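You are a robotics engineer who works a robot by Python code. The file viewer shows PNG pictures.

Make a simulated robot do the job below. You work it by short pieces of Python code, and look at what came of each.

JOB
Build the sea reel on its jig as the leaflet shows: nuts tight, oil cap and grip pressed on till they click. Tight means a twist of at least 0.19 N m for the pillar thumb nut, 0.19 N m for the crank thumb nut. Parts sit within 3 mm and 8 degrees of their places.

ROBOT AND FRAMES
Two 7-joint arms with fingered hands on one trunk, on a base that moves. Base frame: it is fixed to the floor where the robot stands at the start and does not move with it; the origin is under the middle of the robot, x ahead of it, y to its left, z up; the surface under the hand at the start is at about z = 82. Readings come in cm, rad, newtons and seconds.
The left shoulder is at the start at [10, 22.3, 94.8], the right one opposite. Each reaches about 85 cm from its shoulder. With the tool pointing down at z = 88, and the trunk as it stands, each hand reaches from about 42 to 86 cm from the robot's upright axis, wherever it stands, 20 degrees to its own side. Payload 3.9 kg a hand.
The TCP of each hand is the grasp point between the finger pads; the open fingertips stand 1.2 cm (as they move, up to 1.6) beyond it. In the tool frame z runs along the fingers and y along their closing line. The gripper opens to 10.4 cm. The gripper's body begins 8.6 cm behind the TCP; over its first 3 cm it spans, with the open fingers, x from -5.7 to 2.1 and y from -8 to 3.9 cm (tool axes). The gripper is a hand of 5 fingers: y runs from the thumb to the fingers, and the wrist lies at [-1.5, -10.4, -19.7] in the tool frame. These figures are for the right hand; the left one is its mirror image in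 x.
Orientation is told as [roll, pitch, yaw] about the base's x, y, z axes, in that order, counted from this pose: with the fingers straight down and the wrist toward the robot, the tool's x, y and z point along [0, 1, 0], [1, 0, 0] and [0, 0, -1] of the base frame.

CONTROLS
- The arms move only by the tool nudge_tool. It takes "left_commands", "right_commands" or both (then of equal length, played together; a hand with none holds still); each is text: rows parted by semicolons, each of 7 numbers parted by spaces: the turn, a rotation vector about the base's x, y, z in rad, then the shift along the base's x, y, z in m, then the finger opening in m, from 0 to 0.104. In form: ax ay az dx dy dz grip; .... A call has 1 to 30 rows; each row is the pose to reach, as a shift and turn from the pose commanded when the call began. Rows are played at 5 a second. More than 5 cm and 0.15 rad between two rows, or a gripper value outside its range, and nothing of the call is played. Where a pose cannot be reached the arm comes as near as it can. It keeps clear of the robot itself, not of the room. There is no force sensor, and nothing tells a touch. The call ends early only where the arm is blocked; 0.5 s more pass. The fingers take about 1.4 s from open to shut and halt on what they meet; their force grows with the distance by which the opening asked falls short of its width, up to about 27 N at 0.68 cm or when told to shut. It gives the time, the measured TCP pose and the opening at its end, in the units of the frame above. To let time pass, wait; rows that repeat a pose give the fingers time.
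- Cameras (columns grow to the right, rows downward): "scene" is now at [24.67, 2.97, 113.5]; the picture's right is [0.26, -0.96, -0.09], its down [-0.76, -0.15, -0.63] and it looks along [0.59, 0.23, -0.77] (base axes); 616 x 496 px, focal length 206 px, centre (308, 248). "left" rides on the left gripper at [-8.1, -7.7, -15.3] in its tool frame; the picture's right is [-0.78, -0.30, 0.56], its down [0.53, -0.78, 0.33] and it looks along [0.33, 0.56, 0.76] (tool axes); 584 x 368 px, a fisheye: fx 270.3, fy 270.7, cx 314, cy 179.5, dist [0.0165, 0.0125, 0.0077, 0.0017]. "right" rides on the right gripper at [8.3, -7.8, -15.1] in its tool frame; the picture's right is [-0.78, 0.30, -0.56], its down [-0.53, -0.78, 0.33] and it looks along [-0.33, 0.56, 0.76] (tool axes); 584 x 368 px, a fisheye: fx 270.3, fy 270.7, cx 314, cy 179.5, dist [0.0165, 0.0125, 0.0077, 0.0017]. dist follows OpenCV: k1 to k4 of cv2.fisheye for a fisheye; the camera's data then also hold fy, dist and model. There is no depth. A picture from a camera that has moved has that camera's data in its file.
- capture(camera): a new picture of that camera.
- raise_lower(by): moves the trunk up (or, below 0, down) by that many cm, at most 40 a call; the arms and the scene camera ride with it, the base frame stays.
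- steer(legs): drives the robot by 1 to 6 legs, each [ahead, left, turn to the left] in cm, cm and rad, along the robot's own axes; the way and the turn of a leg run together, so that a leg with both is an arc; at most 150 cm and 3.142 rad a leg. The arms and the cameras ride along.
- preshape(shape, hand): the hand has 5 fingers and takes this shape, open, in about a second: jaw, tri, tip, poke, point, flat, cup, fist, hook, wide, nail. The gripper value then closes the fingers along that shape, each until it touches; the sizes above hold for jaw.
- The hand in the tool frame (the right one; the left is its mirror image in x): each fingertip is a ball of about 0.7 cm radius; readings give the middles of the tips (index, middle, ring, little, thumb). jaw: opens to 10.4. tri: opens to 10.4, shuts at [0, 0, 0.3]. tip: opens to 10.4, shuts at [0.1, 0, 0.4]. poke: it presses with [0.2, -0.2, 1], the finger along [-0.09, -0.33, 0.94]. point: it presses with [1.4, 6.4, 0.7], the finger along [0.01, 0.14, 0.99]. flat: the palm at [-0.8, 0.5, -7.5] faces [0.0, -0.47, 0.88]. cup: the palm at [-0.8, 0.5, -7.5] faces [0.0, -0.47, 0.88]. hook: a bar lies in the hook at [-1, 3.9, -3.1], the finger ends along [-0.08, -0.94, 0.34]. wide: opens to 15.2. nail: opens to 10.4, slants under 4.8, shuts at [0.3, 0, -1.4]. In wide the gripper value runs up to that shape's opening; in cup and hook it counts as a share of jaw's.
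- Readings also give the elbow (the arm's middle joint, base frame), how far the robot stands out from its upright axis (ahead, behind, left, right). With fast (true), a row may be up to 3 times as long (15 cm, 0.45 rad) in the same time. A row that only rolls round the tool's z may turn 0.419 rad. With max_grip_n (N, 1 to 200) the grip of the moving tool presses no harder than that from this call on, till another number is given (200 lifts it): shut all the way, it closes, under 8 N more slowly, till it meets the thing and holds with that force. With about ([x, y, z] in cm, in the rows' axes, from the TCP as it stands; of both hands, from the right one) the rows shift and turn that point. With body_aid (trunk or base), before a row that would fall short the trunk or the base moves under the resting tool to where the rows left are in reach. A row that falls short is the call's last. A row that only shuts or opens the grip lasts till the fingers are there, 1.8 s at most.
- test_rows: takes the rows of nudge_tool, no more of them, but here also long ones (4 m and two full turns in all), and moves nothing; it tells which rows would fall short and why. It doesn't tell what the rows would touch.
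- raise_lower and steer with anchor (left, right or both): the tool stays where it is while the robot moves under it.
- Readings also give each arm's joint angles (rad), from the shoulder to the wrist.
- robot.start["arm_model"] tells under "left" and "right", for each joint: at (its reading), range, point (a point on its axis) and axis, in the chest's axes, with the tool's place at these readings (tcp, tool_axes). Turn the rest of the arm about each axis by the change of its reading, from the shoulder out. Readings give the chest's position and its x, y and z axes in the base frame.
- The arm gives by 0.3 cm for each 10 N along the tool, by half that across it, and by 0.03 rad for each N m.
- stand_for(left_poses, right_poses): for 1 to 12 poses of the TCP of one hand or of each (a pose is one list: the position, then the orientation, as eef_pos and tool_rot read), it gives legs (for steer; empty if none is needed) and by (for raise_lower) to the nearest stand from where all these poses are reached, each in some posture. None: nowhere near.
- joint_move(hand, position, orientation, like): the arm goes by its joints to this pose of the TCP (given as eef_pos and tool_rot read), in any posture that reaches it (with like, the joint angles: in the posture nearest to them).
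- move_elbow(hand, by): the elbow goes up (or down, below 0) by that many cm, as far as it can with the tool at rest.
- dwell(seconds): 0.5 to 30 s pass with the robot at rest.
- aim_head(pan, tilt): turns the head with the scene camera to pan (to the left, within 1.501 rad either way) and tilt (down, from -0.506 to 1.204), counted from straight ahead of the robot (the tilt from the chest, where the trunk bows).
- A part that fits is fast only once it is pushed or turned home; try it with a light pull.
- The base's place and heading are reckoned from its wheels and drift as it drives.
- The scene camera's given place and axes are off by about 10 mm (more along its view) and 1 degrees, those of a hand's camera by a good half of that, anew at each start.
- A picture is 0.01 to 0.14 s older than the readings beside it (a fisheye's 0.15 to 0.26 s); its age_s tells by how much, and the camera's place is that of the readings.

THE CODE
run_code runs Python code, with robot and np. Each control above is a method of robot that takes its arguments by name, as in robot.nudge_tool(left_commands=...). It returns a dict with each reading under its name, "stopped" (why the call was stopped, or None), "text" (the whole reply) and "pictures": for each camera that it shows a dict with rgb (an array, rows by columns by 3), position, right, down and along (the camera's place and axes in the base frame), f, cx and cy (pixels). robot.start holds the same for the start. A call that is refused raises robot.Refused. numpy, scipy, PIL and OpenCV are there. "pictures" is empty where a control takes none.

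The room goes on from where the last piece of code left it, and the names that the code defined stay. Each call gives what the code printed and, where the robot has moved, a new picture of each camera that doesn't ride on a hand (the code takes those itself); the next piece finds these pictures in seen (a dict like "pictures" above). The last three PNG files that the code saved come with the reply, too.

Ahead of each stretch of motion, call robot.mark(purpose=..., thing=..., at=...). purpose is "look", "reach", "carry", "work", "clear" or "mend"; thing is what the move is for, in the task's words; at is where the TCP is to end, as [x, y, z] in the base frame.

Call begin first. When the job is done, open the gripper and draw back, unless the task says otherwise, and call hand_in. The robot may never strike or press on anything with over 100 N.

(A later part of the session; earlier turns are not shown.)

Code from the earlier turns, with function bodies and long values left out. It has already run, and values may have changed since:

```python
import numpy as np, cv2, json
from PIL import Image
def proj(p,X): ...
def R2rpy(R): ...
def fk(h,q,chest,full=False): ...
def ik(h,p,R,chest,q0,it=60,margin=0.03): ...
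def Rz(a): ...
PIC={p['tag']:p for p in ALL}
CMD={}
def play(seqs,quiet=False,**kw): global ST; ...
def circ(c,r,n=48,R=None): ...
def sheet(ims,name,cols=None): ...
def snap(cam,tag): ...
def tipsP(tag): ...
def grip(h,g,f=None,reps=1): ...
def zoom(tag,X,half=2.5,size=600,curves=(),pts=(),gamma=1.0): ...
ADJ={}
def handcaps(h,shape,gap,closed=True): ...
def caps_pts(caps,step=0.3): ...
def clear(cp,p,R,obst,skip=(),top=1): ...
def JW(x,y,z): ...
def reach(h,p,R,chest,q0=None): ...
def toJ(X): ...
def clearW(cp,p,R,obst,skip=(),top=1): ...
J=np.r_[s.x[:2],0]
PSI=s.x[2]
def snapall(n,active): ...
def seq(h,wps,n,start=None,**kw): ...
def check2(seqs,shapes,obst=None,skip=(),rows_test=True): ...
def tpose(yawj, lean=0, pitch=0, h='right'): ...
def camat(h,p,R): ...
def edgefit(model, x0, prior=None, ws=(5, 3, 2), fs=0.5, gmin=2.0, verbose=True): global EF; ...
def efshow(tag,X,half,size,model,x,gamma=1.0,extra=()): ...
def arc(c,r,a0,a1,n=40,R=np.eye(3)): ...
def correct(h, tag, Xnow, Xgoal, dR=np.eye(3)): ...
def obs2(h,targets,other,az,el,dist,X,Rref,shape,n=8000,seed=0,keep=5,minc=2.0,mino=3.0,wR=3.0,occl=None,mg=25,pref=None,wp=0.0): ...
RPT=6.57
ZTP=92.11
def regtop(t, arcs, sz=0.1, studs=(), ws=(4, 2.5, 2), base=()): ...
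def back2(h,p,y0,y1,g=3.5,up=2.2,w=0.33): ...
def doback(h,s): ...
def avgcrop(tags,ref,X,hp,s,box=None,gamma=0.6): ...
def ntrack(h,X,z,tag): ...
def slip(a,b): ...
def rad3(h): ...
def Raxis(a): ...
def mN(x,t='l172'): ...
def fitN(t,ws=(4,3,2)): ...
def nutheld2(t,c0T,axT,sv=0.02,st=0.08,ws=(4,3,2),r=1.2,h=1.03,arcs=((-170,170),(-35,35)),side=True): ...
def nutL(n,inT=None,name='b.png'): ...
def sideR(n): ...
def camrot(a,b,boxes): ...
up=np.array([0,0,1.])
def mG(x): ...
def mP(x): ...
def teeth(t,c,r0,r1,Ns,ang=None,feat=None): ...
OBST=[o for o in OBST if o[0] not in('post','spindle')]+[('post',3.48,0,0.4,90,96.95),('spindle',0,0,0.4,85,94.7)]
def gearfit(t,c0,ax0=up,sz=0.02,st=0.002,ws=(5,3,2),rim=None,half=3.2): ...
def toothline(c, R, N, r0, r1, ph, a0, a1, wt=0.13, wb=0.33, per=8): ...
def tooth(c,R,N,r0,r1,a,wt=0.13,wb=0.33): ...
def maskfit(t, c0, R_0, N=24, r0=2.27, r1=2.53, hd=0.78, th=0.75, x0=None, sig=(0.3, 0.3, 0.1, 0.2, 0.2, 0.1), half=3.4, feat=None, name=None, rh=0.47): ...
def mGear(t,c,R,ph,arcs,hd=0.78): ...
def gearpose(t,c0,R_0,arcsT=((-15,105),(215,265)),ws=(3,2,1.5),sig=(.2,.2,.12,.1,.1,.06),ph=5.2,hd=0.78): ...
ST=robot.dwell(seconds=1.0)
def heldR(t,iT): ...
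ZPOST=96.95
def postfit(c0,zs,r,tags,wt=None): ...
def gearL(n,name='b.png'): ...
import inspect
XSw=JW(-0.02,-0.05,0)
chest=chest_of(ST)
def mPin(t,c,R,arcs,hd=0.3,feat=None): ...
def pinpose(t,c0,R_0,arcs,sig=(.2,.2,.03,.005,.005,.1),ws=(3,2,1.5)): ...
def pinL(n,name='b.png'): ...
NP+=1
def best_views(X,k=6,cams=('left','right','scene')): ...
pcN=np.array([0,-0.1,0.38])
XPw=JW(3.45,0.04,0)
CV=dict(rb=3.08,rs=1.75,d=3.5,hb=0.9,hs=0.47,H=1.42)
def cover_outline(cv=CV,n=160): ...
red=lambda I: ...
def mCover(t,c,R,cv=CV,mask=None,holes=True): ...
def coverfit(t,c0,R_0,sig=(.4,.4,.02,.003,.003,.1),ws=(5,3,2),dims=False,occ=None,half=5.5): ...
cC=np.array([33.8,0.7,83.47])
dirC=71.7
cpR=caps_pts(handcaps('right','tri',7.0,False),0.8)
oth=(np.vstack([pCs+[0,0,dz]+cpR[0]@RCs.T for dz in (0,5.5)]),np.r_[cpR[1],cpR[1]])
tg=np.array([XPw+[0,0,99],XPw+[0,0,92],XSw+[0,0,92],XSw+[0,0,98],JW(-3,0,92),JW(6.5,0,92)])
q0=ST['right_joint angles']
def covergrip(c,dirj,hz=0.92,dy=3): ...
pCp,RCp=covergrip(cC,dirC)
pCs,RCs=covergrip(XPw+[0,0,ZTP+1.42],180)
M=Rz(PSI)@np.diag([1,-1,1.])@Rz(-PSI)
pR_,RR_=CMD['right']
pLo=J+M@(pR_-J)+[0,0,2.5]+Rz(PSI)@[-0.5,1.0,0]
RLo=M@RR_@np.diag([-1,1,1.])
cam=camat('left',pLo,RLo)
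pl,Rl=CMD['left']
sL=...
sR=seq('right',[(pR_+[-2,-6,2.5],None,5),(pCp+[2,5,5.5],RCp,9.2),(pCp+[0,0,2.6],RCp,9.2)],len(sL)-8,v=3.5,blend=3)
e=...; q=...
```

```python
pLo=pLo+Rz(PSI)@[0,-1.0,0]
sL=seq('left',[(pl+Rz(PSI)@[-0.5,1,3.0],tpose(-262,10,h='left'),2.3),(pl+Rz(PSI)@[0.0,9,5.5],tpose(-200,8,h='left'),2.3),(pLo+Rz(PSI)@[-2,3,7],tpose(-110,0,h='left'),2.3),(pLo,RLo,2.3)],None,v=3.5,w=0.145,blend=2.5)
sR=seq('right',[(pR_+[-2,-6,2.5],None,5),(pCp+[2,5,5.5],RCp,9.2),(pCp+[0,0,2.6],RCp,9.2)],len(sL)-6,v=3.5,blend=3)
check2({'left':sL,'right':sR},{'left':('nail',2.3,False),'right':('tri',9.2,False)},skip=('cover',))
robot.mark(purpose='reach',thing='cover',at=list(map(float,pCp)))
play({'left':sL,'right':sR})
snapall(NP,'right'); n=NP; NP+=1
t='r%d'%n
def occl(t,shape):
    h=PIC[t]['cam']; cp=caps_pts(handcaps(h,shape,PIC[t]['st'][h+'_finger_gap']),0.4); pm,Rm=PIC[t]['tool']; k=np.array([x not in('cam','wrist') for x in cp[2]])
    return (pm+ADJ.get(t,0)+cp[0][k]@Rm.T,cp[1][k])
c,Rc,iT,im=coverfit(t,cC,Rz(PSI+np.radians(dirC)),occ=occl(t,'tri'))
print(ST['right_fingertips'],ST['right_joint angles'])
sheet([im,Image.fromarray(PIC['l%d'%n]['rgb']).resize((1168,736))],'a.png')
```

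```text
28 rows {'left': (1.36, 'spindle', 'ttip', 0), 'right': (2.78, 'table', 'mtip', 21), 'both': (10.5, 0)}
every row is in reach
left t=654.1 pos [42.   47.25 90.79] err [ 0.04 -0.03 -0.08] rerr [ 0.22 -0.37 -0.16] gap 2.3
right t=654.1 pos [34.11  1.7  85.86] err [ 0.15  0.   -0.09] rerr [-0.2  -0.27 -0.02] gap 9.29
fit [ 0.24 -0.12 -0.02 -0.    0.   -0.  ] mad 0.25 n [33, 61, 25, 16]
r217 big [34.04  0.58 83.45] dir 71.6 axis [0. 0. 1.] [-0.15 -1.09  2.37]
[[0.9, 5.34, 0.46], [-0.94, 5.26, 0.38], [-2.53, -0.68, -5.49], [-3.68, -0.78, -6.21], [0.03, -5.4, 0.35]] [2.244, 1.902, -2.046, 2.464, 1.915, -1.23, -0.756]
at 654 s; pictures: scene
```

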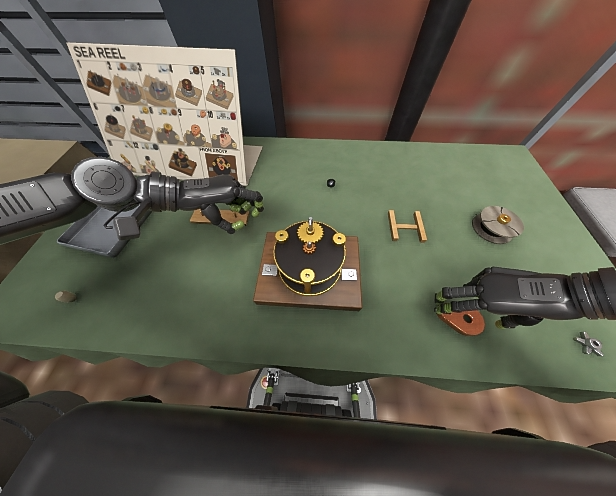

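View /workdir/runs/start0/a.png

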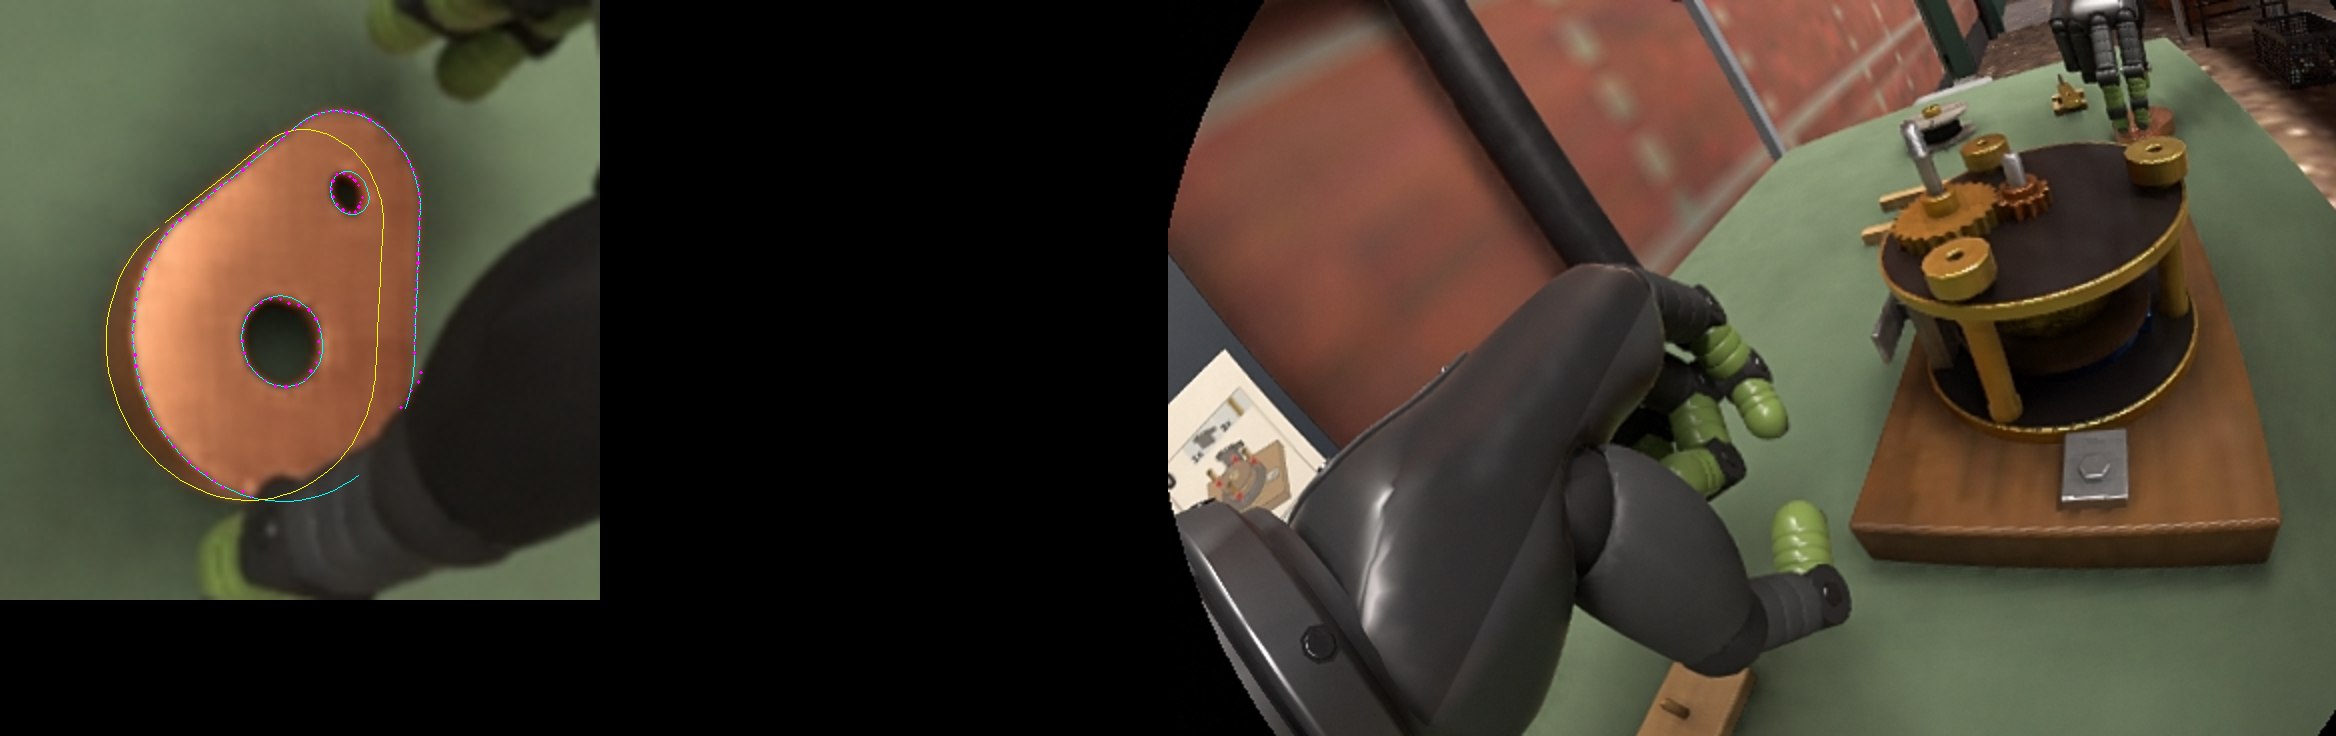

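```python
pg,Rg_=covergrip(np.r_[c[:2],83.47],71.6,hz=0.93)
p,R=CMD['right']; pm=PIC[t]['tool'][0]; pg=pg+(p-pm)*[1,1,0.5]
play({'right':[(p+(pg-p)*np.array([a,a,b]),Rg_,9.2) for a,b in ((0.7,0.35),(1,0.72),(1,0.92),(1,1))]},max_grip_n=10)
snap('right','r%d'%NP); t='r%d'%NP; NP+=1
c,Rc,iT,im=coverfit(t,c,Rc,occ=occl(t,'tri')); print(tipsP(t)[[0,1,4]])
sheet([im],'b.png')
```

```text
right t=655.2 pos [34.15  1.67 83.21] err [-0.01  0.08 -0.22] rerr [-0.2  -0.27  0.08] gap 9.29
fit [-0.2   0.15 -0.02 -0.    0.   -0.  ] mad 0.23 n [30, 51, 21, 10]
r218 big [33.84  0.73 83.43] dir 71.6 axis [0. 0. 1.] [ 0.13 -1.04 -0.28]
[[33.73  7.15 82.68]
 [35.55  6.88 82.76]
 [33.49 -3.62 82.81]]
at 655 s; pictures: scene, b.png
```

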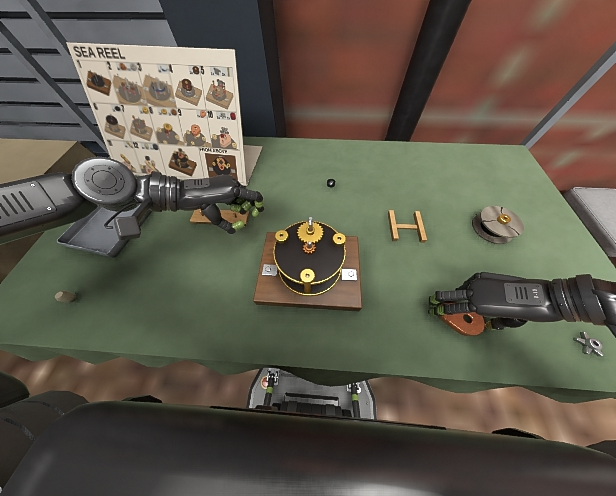

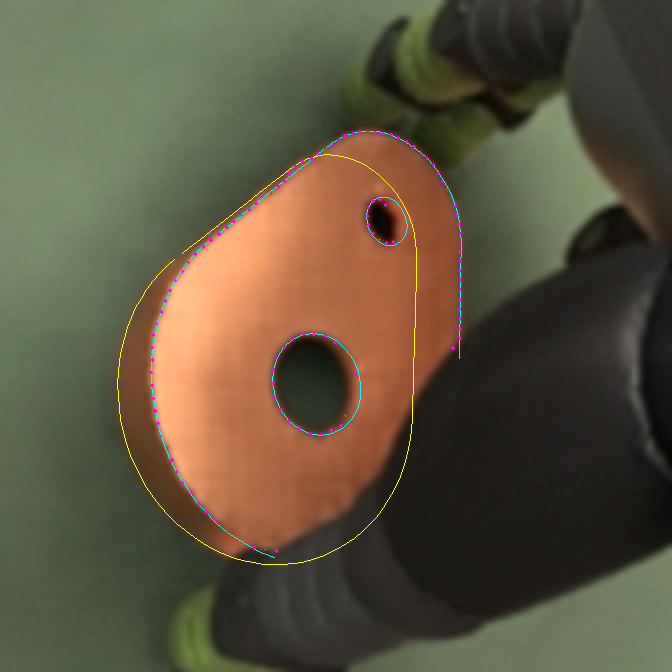

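```python
for t_ in ('r217','r218'):
    c_,Rc_,iT_,im=coverfit(t_,c,Rc,sig=(.4,.4,.4,.003,.003,.1),occ=occl(t_,'tri'))
    print(PIC[t_]['tool'][0],PIC[t_]['st']['right_eef_pos'] if 'right_eef_pos' in PIC[t_]['st'] else '')
```

```text
fit [ 0.21 -0.14 -0.01  0.    0.   -0.  ] mad 0.23 n [34, 60, 25, 16]
r217 big [34.05  0.6  83.42] dir 71.4 axis [0. 0. 1.] [-0.16 -1.08  2.4 ]
[34.    1.69 85.82] [34.11, 1.7, 85.86]
fit [ 0.02  0.03 -0.06  0.   -0.   -0.  ] mad 0.22 n [31, 51, 22, 10]
r218 big [33.86  0.76 83.38] dir 71.5 axis [0. 0. 1.] [ 0.11 -1.01 -0.23]
[34.07  1.75 83.15] [34.15, 1.67, 83.21]
at 655 s; pictures: none, as the robot has not moved
```

```python
p,R=CMD['right']; p2=p+0.1*R[:,0]+[0,0,0.15]
play({'right':[(p2,R,8.7)]},max_grip_n=10,quiet=True)
grip('right',0.0,10,3)
snap('right','r%d'%NP); t='r%d'%NP; NP+=1
c,Rc,iT0,im0=coverfit(t,*heldR(t,iT_),sig=(.3,.3,.2,.02,.02,.1),occ=occl(t,'tri'))
robot.mark(purpose='carry',thing='cover',at=list(map(float,p2+[0,0,2.0])))
play({'right':[(p2+[0,0,z],R,0.0) for z in (0.4,1.1,2.0)]},max_grip_n=10)
snap('right','r%d'%NP); t='r%d'%NP; NP+=1
c,Rc,iT,im=coverfit(t,*heldR(t,iT0),sig=(.3,.3,.3,.08,.08,.1),occ=occl(t,'tri')); print(ST['right_fingertips'])
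sheet([im0,im],'a.png')
```

```text
right t=657.7 pos [33.87  1.64 83.51] err [-0.19  0.04 -0.07] rerr [-0.2  -0.27  0.08] gap 7.79
tips [0.85, 4.44, 0.42] [0.02, -4.59, 0.32]
fit [ 0.09 -0.13 -0.22  0.01  0.01 -0.01] mad 0.25 n [28, 17, 21, 24, 11]
r219 big [33.72  0.56 83.47] dir 71.1 axis [ 0.01 -0.01  1.  ] [ 0.   -1.12 -0.01]
right t=658.7 pos [33.93  1.55 85.56] err [-0.13 -0.05 -0.02] rerr [-0.2  -0.27  0.08] gap 7.8
fit [ 0.03  0.03 -0.08 -0.   -0.01 -0.  ] mad 0.24 n [27, 18, 28, 18, 13]
r220 big [33.79  0.53 85.43] dir 70.9 axis [ 0.   -0.01  1.  ] [-0.02 -1.09  0.07]
[[0.85, 4.44, 0.42], [-0.9, 4.43, 0.33], [-2.52, -0.34, -6.6], [-3.69, -0.53, -6.92], [0.01, -4.57, 0.43]]
at 659 s; pictures: scene, a.png
```

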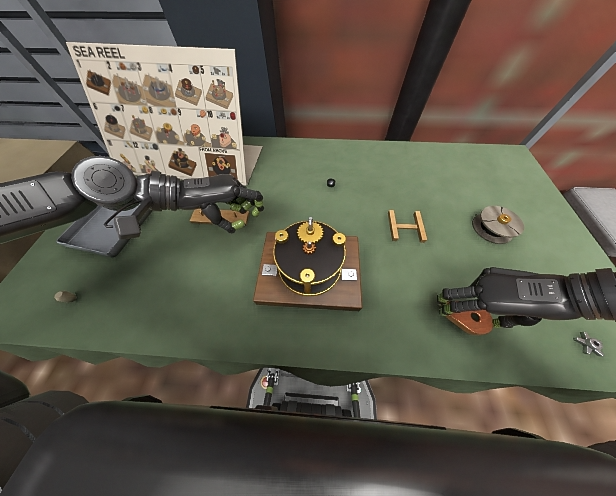

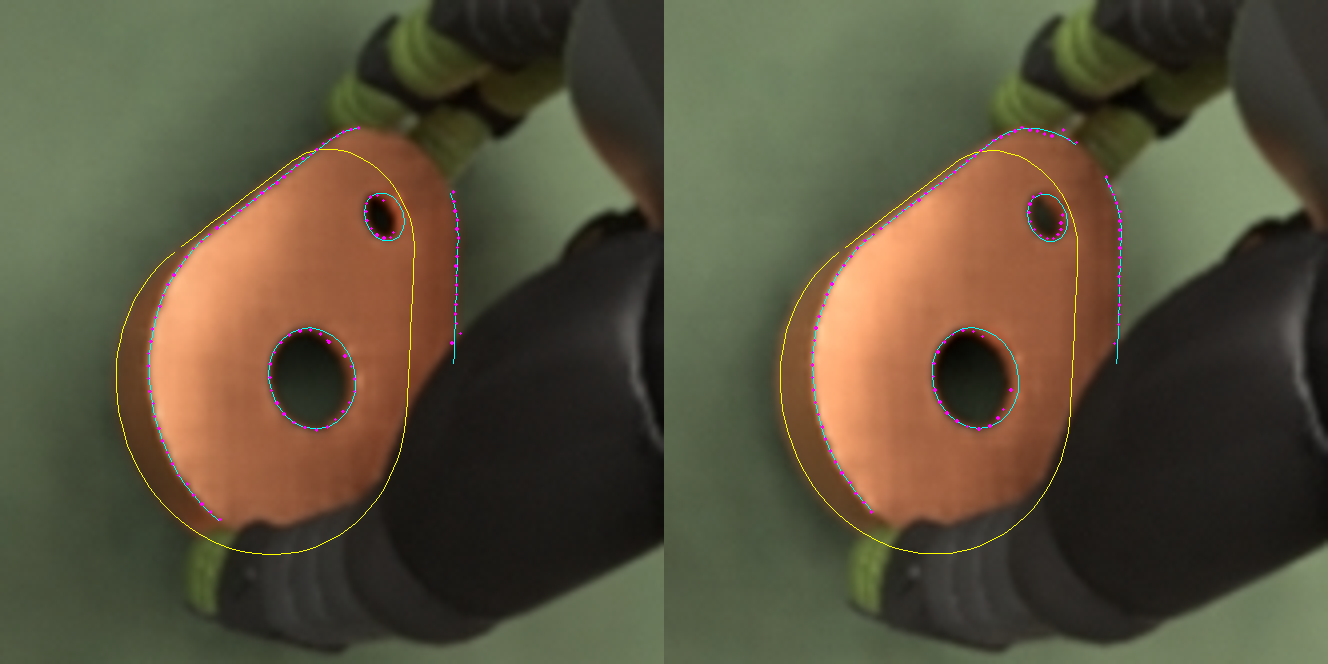

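```python
inC=(0.5*(iT[0]+iT0[0]),iT[1])
Rcov=Rz(PSI+np.radians(180.8)); Rh=Rcov@inC[1].T
XS2=JW(-0.02,0.0,0)
ph_=XS2+[0,0,99.0]-3.48*Rcov[:,0]-Rh@inC[0]
p,R=CMD['right']
s=seq('right',[(p+[0.5,3,7],tpose(85,0),0),(ph_+[-2,-14,1.0],tpose(135,0),0),(ph_+[0,-3,1.0],Rh,0),(ph_,Rh,0)],None,v=3.2,w=0.125,blend=2.5)
check2({'right':s},{'left':('nail',2.3,False),'right':('tri',8,True)},skip=('cover',))
for r_ in s[::2]+[s[-1]]:
    X=r_[0]+(inC[0]+(cover_outline()-[0,0,1.42])@inC[1].T)@r_[1].T
    print(clear((toJ(X),np.zeros(len(X)),['c']*len(X)),np.zeros(3),np.eye(3),OBST),end=' ')
```

```text
19 rows {'left': (99,), 'right': (2.9, 'post', 'ttip', 18), 'both': (9.1, 18)}
every row is in reach
[(15.24, 'bd', 'c')] [(14.02, 'bd', 'c')] [(12.14, 'bd', 'c')] [(10.07, 'top', 'c')] [(7.8, 'top', 'c')] [(6.17, 'nR', 'c')] [(5.07, 'nR', 'c')] [(3.72, 'post', 'c')] [(1.56, 'post', 'c')] [(2.64, 'post', 'c')] [(2.64, 'post', 'c')]
at 659 s; pictures: scene
```

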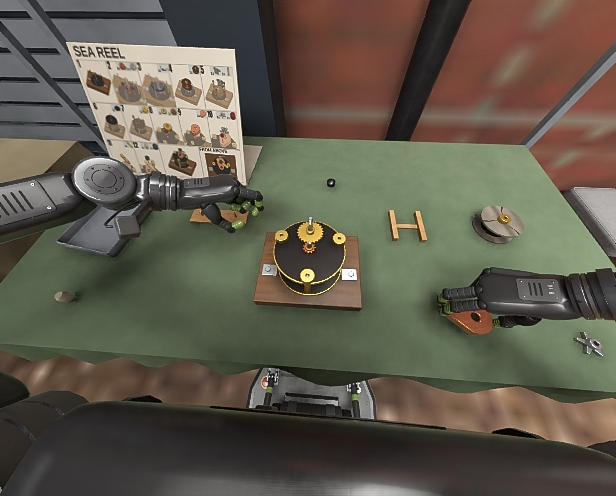

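```python
ph2=ph_-[0,0,1.0]
s=seq('right',[(p+[0.5,3,7],tpose(85,0),0),(ph_+[-2,-14,1.0],tpose(135,0),0),(ph_+[0,-2.5,1.2],Rh,0),(ph_+[0,0,0.3],Rh,0),(ph2,Rh,0)],None,v=3.2,w=0.125,blend=2.0)
print(min(clear((toJ(r_[0]+(inC[0]+(cover_outline()-[0,0,1.42])@inC[1].T)@r_[1].T),np.zeros(116),['c']*116),np.zeros(3),np.eye(3),OBST)[0] for r_ in s))
robot.mark(purpose='carry',thing='cover',at=list(map(float,ph2-[0,0,4.45])))
play({'right':s},max_grip_n=10)
snapall(NP,'right'); n=NP; NP+=1
tl,tr,ts='l%d'%n,'r%d'%n,'s%d'%n
rim=[(circ(J+[0,0,ZTP],RPT,90),'cyan')]
sheet([zoom(tr,J+[0,0,94],9,800,curves=rim),zoom(tl,J+[0,0,94],8,800,curves=rim),zoom(ts,J+[0,0,94],8,600,curves=rim)],'b.png')
```

```text
(1.72, 'post', 'c')
right t=663.8 pos [39.35 33.71 98.1 ] err [-0.25 -0.12  0.08] rerr [ 0.07 -0.33  0.05] gap 7.53
at 664 s; pictures: scene
```

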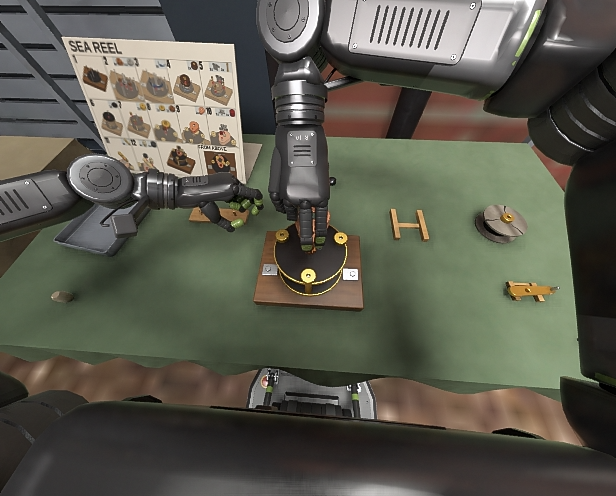

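View /workdir/runs/start0/b.png

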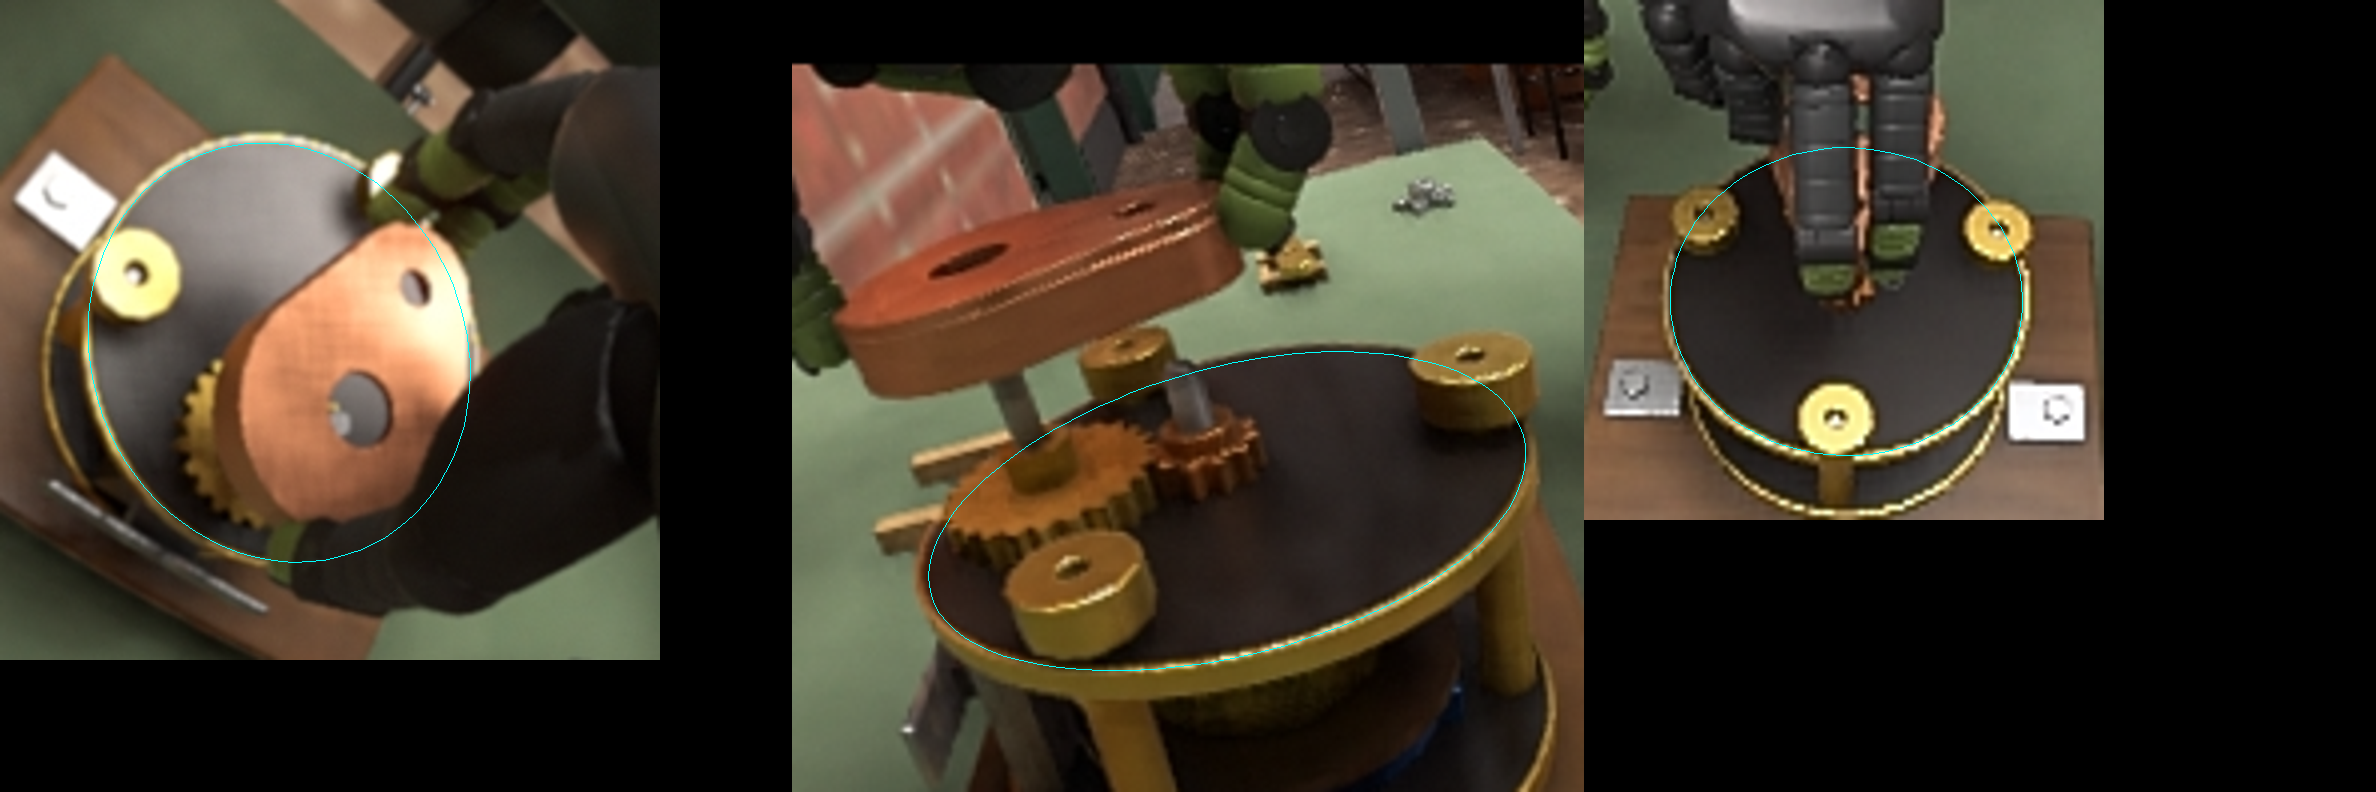

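```python
def coverR(n,name='a.png',arcsR=((-165,-90),(-55,5))):
    tl,tr='l%d'%n,'r%d'%n
    im0=regtop(tr,list(arcsR)); regtop(tl,[(25,50),(90,165)])
    c,R,iT,im=coverfit(tr,*heldR(tr,inC),sig=(.3,.3,.3,.08,.08,.06),occ=occl(tr,'tri'))
    print('big',toJ(c),'small',toJ(c+3.48*R[:,0]),'axis in tool',iT[1][:,2],PIC[tr]['st']['right_fingertips'])
    cv=[(c+cover_outline()@R.T,'cyan'),(c-1.42*R[:,2]+cover_outline()@R.T,'yellow'),(circ(c,0.87,30,R),'cyan'),(circ(c+3.48*R[:,0],0.46,30,R),'cyan'),(circ(XS2+[0,0,94.7],0.33),'red'),(circ(XS2+[0,0,93.17],0.4),'red'),(circ(XPw+[0,0,93.64],0.8),'red')]
    sheet([im0,im,zoom(tl,c+1.0*R[:,0]-up,5.5,900,curves=cv)],name); return c,R,iT
c,Rc,iT=coverR(n)
```

```text
fit [ 0.04 -0.02 -0.13] mad 0.27 n [30, 24]
fit [ 0.02 -0.06 -0.16] mad 0.09 n [10, 30]
fit [-0.06  0.06 -0.07 -0.01  0.01  0.01] mad 0.25 n [27, 18, 21, 21, 17]
r221 big [40.4  34.08 97.81] dir -178.8 axis [0.01 0.01 1.  ] [-0.08 -1.07  0.1 ]
big [[ 3.18  0.07 97.81]] small [[-0.29 -0.   97.82]] axis in tool [-0.02 -0.02 -1.  ] [[0.93, 4.24, 0.38], [-0.9, 4.43, 0.33], [-2.52, -0.34, -6.6], [-3.69, -0.53, -6.92], [0.04, -4.52, 0.33]]
at 664 s; pictures: none, as the robot has not moved
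```

View /workdir/runs/start0/a.png

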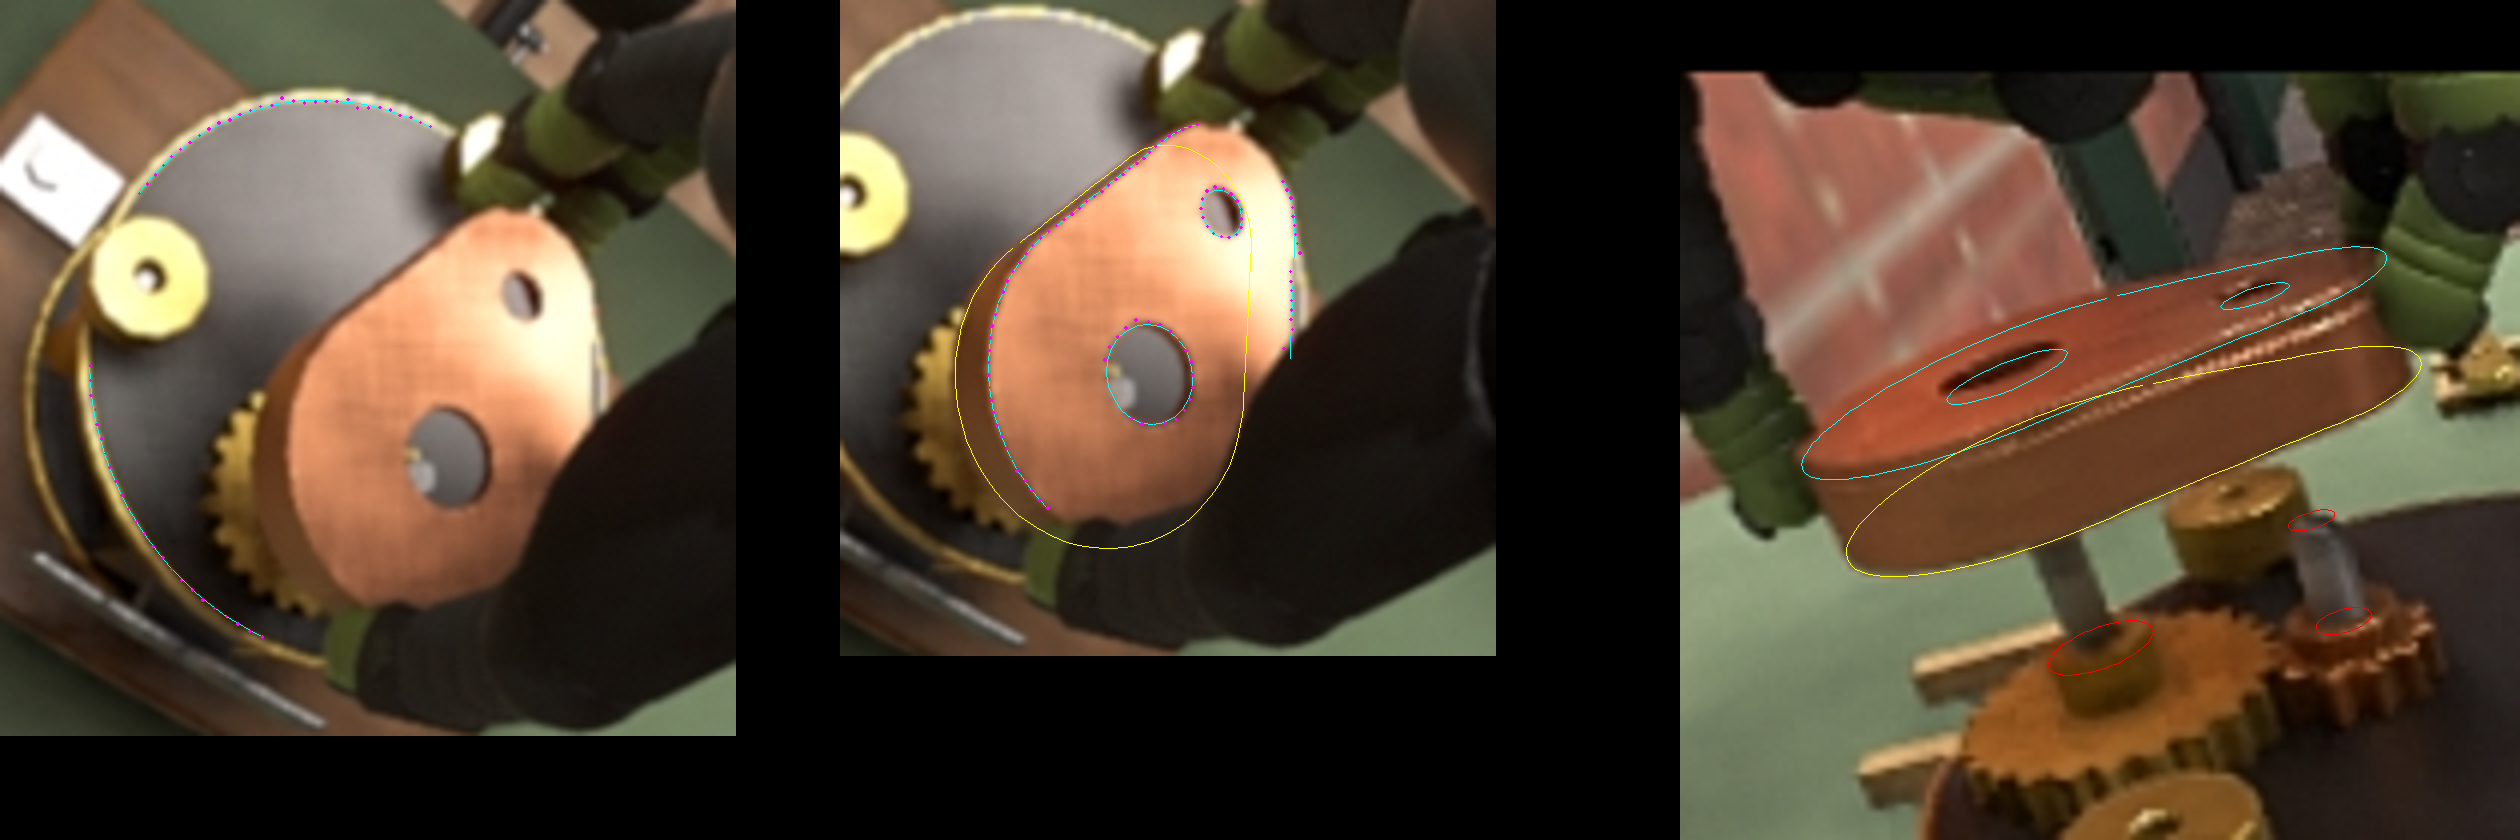

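```python
inC=iT
p,R=CMD['right']
d=Rz(PSI)@np.array([0.22,0,0])+[0,0,95.45-97.88]
dR=Rz(np.radians(-0.4))
play({'right':[(p+d*np.array([a,a,b]),dR@R,0.0) for a,b in ((0.8,0.12),(1,0.35),(1,0.65),(1,0.88),(1,1))]},max_grip_n=10)
snapall(NP,'right'); n=NP; NP+=1
c,Rc,iT=coverR(n,'b.png',arcsR=((-165,-90),(-55,-15)))
```

```text
right t=665.3 pos [39.71 33.91 95.54] err [-0.11  0.04 -0.05] rerr [-0.12 -0.26 -0.01] gap 7.66
fit [-0.07 -0.14  0.06] mad 0.35 n [30, 16]
fit [ 0.03 -0.09 -0.11] mad 0.11 n [10, 30]
fit [ 0.09 -0.04  0.07  0.03 -0.01 -0.02] mad 0.23 n [26, 18, 21, 21, 17]
r222 big [40.74 34.06 95.5 ] dir -180.5 axis [-0.   -0.01  1.  ] [-0.01 -1.15  0.04]
big [[ 3.52 -0.01 95.5 ]] small [[ 0.04  0.02 95.49]] axis in tool [ 0.01 -0.01 -1.  ] [[0.86, 4.31, 0.43], [-0.9, 4.43, 0.33], [-2.52, -0.34, -6.6], [-3.69, -0.53, -6.92], [0.04, -4.52, 0.33]]
at 665 s; pictures: scene
```

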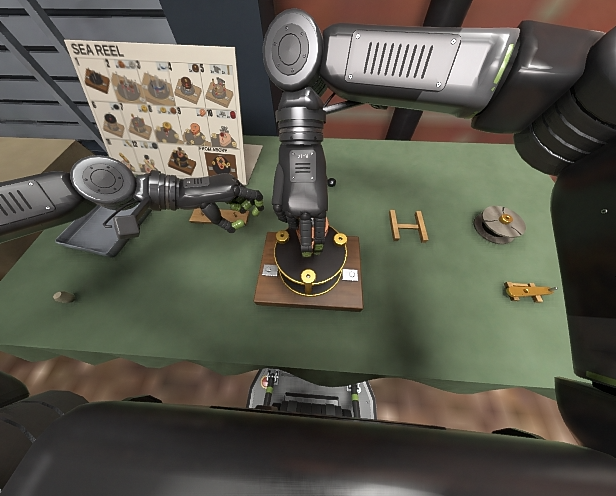

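View /workdir/runs/start0/b.png

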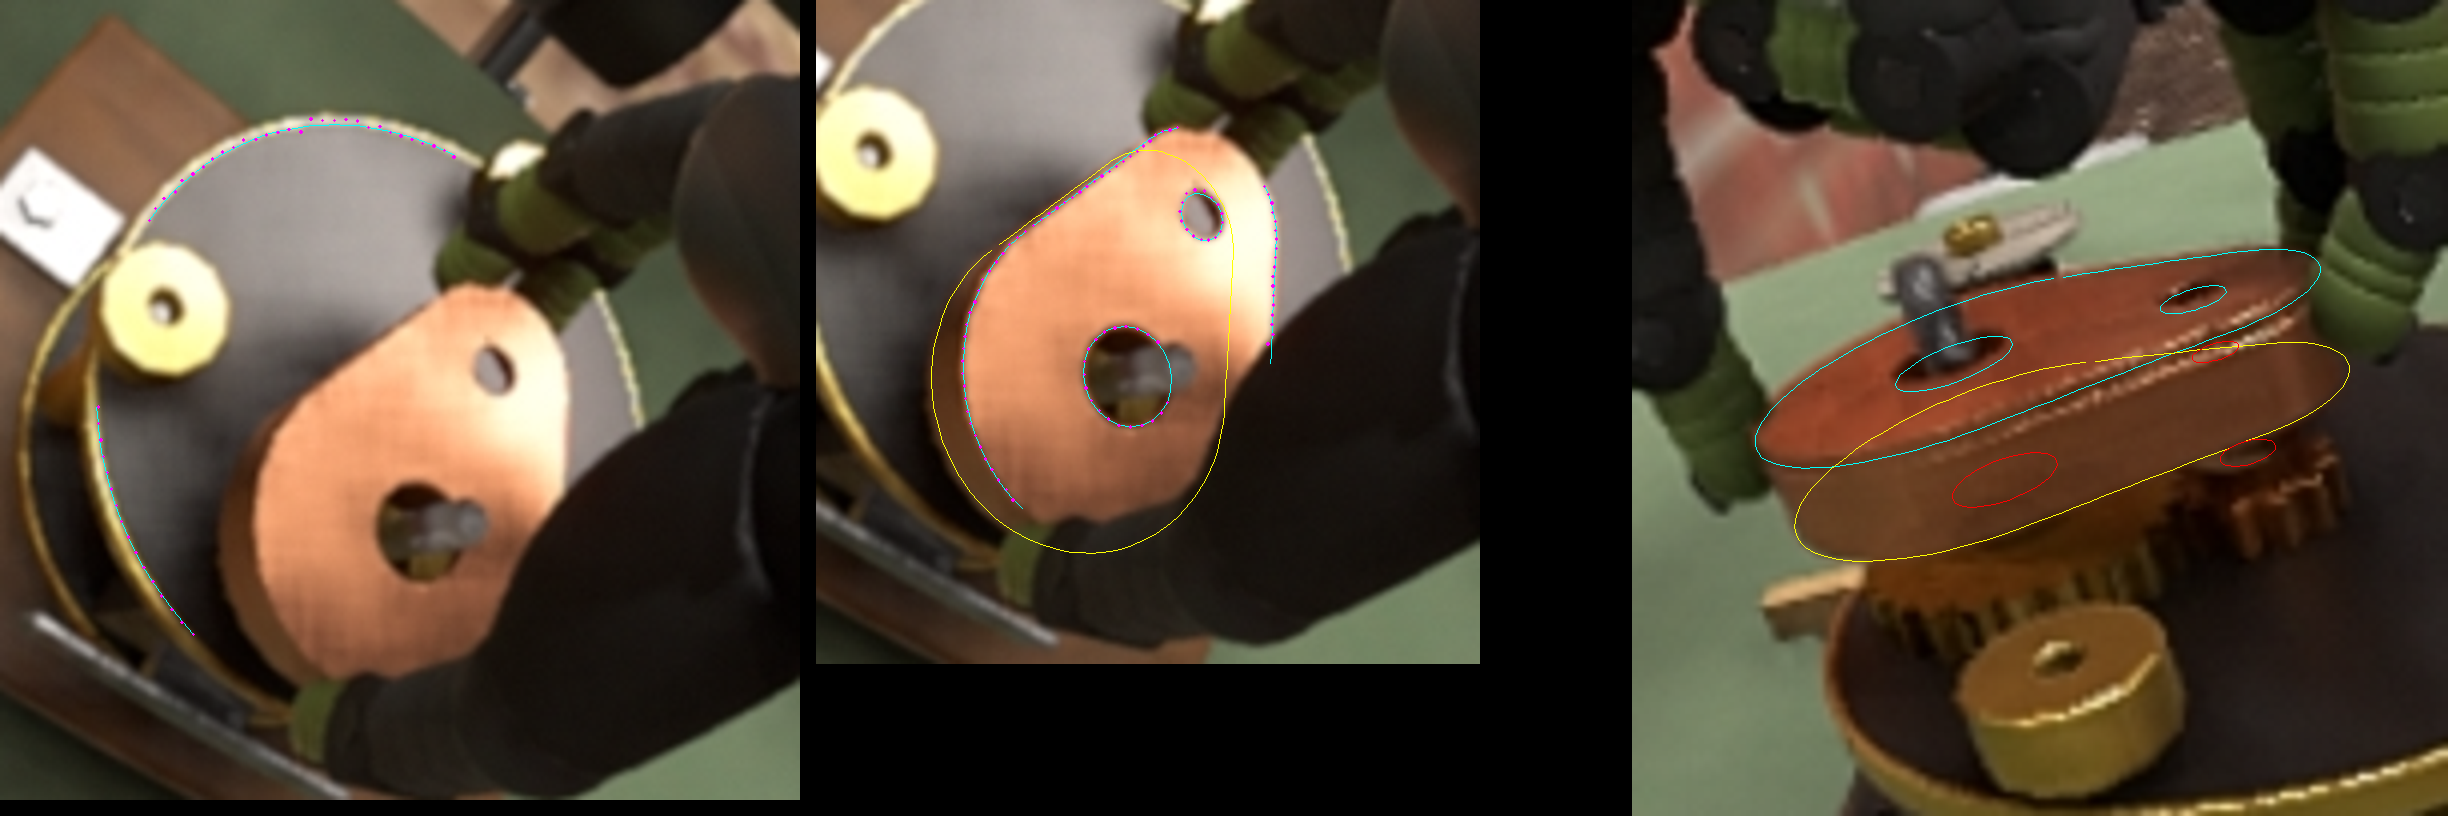

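```python
tr='r%d'%n
ybl=lambda I:(I[...,0].astype(float)+I[...,1])/2-I[...,2]
def regtop2(t,arcs,feat=ybl,sz=0.1,ws=(2.5,1.5,1.2),x0=None):
    x0=ADJ.pop(t,np.zeros(3)) if x0 is None else (ADJ.pop(t,None),x0)[1]
    m=lambda x:[(t,arc(J+[0,0,ZTP]-x,RPT,a0+9.37,a1+9.37,max(6,int((a1-a0)/2.5))),feat,1) for a0,a1 in arcs]
    x=edgefit(m,x0,prior=lambda x:[x[0]/.3,x[1]/.3,x[2]/sz],ws=ws,gmin=1.5)
    im=efshow(t,J+[0,0,ZTP],8,900,m,x); ADJ[t]=x; return im
im0=regtop2(tr,[(-165,-90),(-55,-15),(125,150)],feat=lambda I:I[...,0].astype(float))
c,R,iT,im=coverfit(tr,*heldR(tr,inC),sig=(.3,.3,.06,.01,.01,.06),occ=occl(tr,'tri')); print('big',toJ(c),'small',toJ(c+3.48*R[:,0]))
cv=[(circ(XPw+[0,0,ZPOST],0.3),'red'),(circ(XPw+[0,0,95.5],0.39),'red'),(circ(c,0.87,30,R),'cyan'),(circ(JW(1.98,-5.45,93.47),1.2),'red'),(circ(XS2+[0,0,94.7],0.3),'red'),(circ(c+3.48*R[:,0],0.46,30,R),'cyan')]
sheet([im0,zoom(tr,JW(2,-1.5,95),5.5,1000,curves=cv,gamma=0.8)],'a.png')
```

```text
fit [-0.1  -0.14  0.03] mad 0.15 n [30, 16, 10]
fit [ 0.09 -0.04  0.04  0.01  0.   -0.02] mad 0.24 n [26, 18, 21, 21, 17]
r222 big [40.71 34.06 95.44] dir -180.6 axis [0.01 0.01 1.  ] [-0.02 -1.14  0.07]
big [[ 3.48 -0.01 95.44]] small [[ 0.    0.03 95.46]]
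at 665 s; pictures: a.png
```

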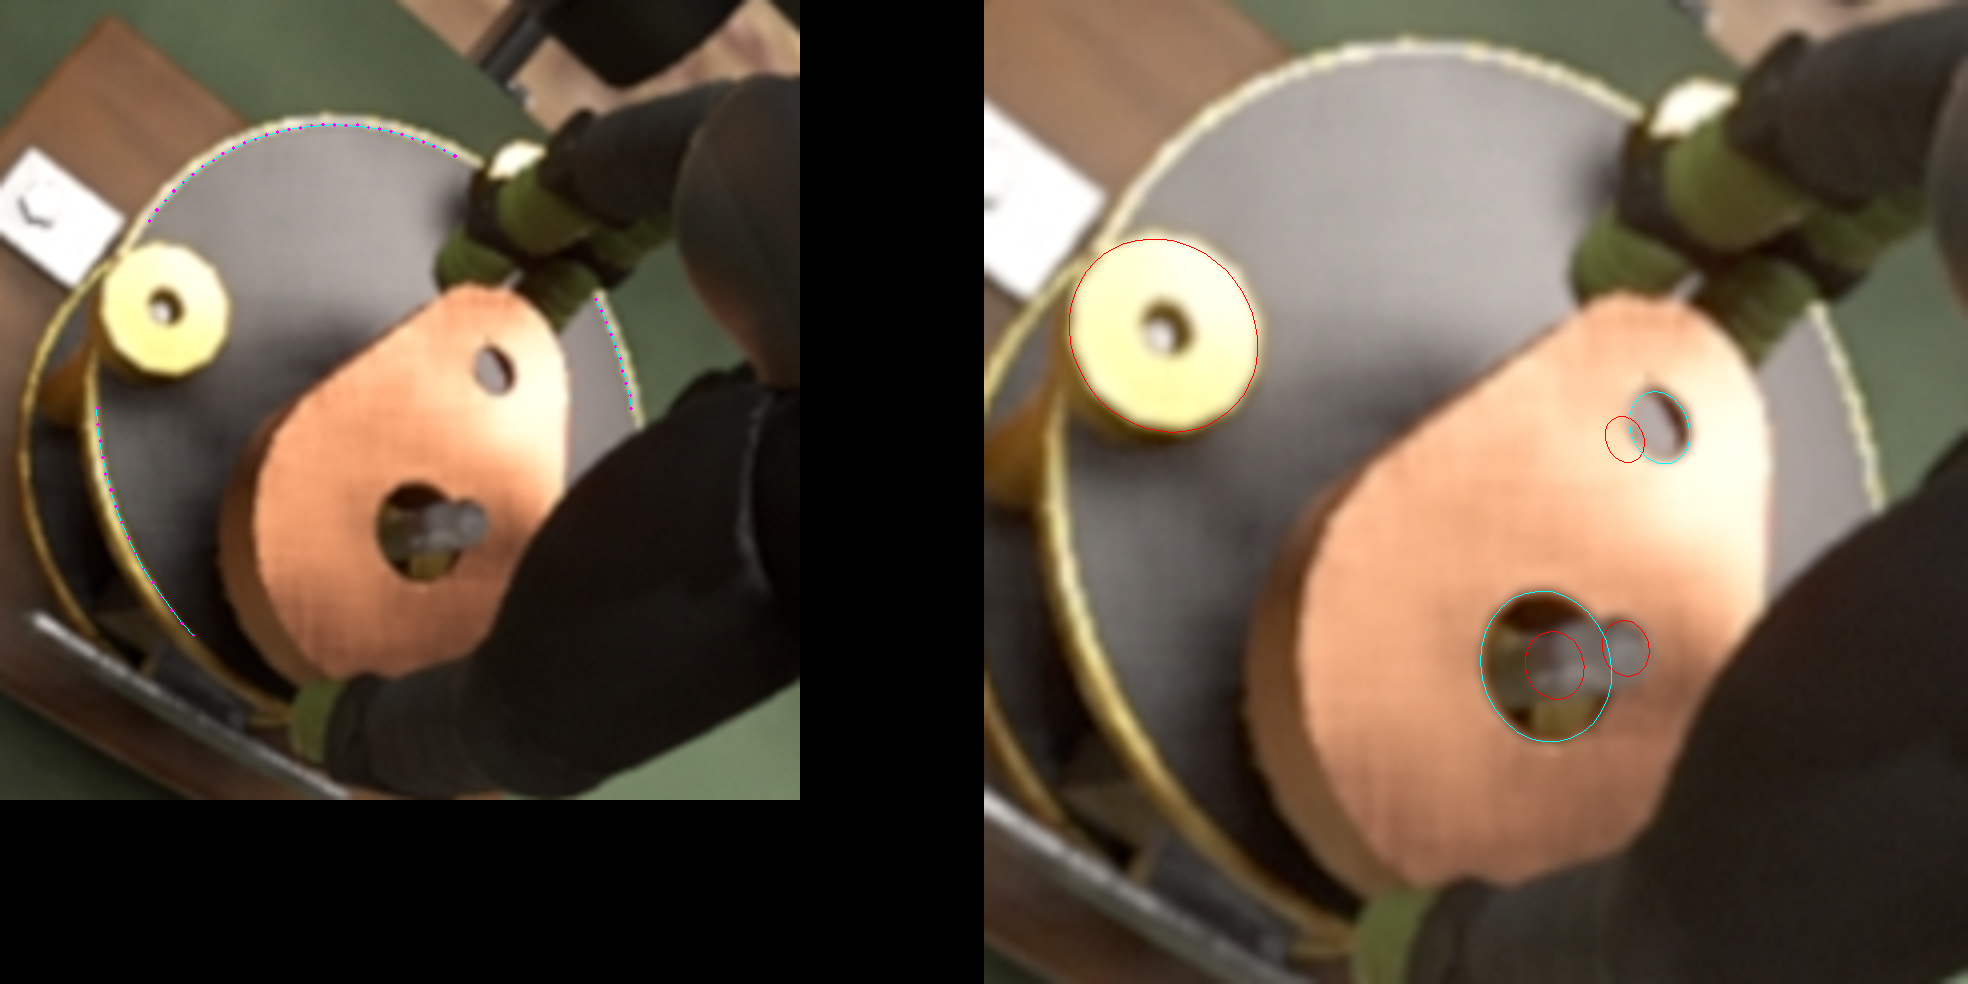

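```python
p,R=CMD['right']; inC=iT
dR=Rz(np.radians(0.9)); Xs_=c+3.48*Rz(PSI+np.radians(179.4))[:,0]
pg,Rg_=correct('right',tr,Xs_,np.r_[XS2[:2],94.4],dR); d=pg-p; print(d)
play({'right':[(p+d*np.array([a,a,b]),Rg_,0.0) for a,b in ((1,0.2),(1,0.38),(1,0.54),(1,0.7),(1,0.85),(1,1))]},max_grip_n=10)
snapall(NP,'right'); n=NP; NP+=1
def coverR(n,name='a.png'):
    tl,tr='l%d'%n,'r%d'%n
    im0=regtop2(tr,[(-165,-90),(-55,-25),(125,150)],feat=lambda I:I[...,0].astype(float),ws=(4,2.5,1.5)); regtop(tl,[(25,50),(90,165)])
    c,R,iT,im=coverfit(tr,*heldR(tr,inC),sig=(.3,.3,.15,.04,.04,.06),occ=occl(tr,'tri'))
    print('big',toJ(c),'small',toJ(c+3.48*R[:,0]),'axis in tool',iT[1][:,2],PIC[tr]['st']['right_fingertips'])
    cv=[(c+cover_outline()@R.T,'cyan'),(c-1.42*R[:,2]+cover_outline()@R.T,'yellow'),(circ(XS2+[0,0,94.7],0.33),'red')]
    sheet([im,zoom(tl,c+1.0*R[:,0]-up,5.5,900,curves=cv)],name); return c,R,iT
c,Rc,iT=coverR(n,'b.png')
```

```text
[-0.02  0.01 -1.04]
right t=666.8 pos [39.8  33.99 94.55] err [ 0.    0.12 -0.  ] rerr [-0.02 -0.18  0.01] gap 7.61
fit [-0.08 -0.13 -0.  ] mad 0.18 n [30, 12, 10]
fit [ 0.   -0.08 -0.04] mad 0.08 n [10, 30]
fit [-0.08  0.05 -0.03  0.   -0.    0.02] mad 0.24 n [27, 19, 4, 22, 21, 17]
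r223 big [40.64 34.19 94.5 ] dir -178.7 axis [0.01 0.   1.  ] [-0.09 -1.07  0.09]
big [[ 3.43  0.13 94.5 ]] small [[-0.04  0.05 94.52]] axis in tool [-0.01 -0.02 -1.  ] [[0.86, 4.31, 0.43], [-0.88, 4.53, 0.38], [-2.52, -0.34, -6.6], [-3.69, -0.53, -6.92], [-0.2, -4.47, 0.35]]
at 667 s; pictures: scene, b.png
```

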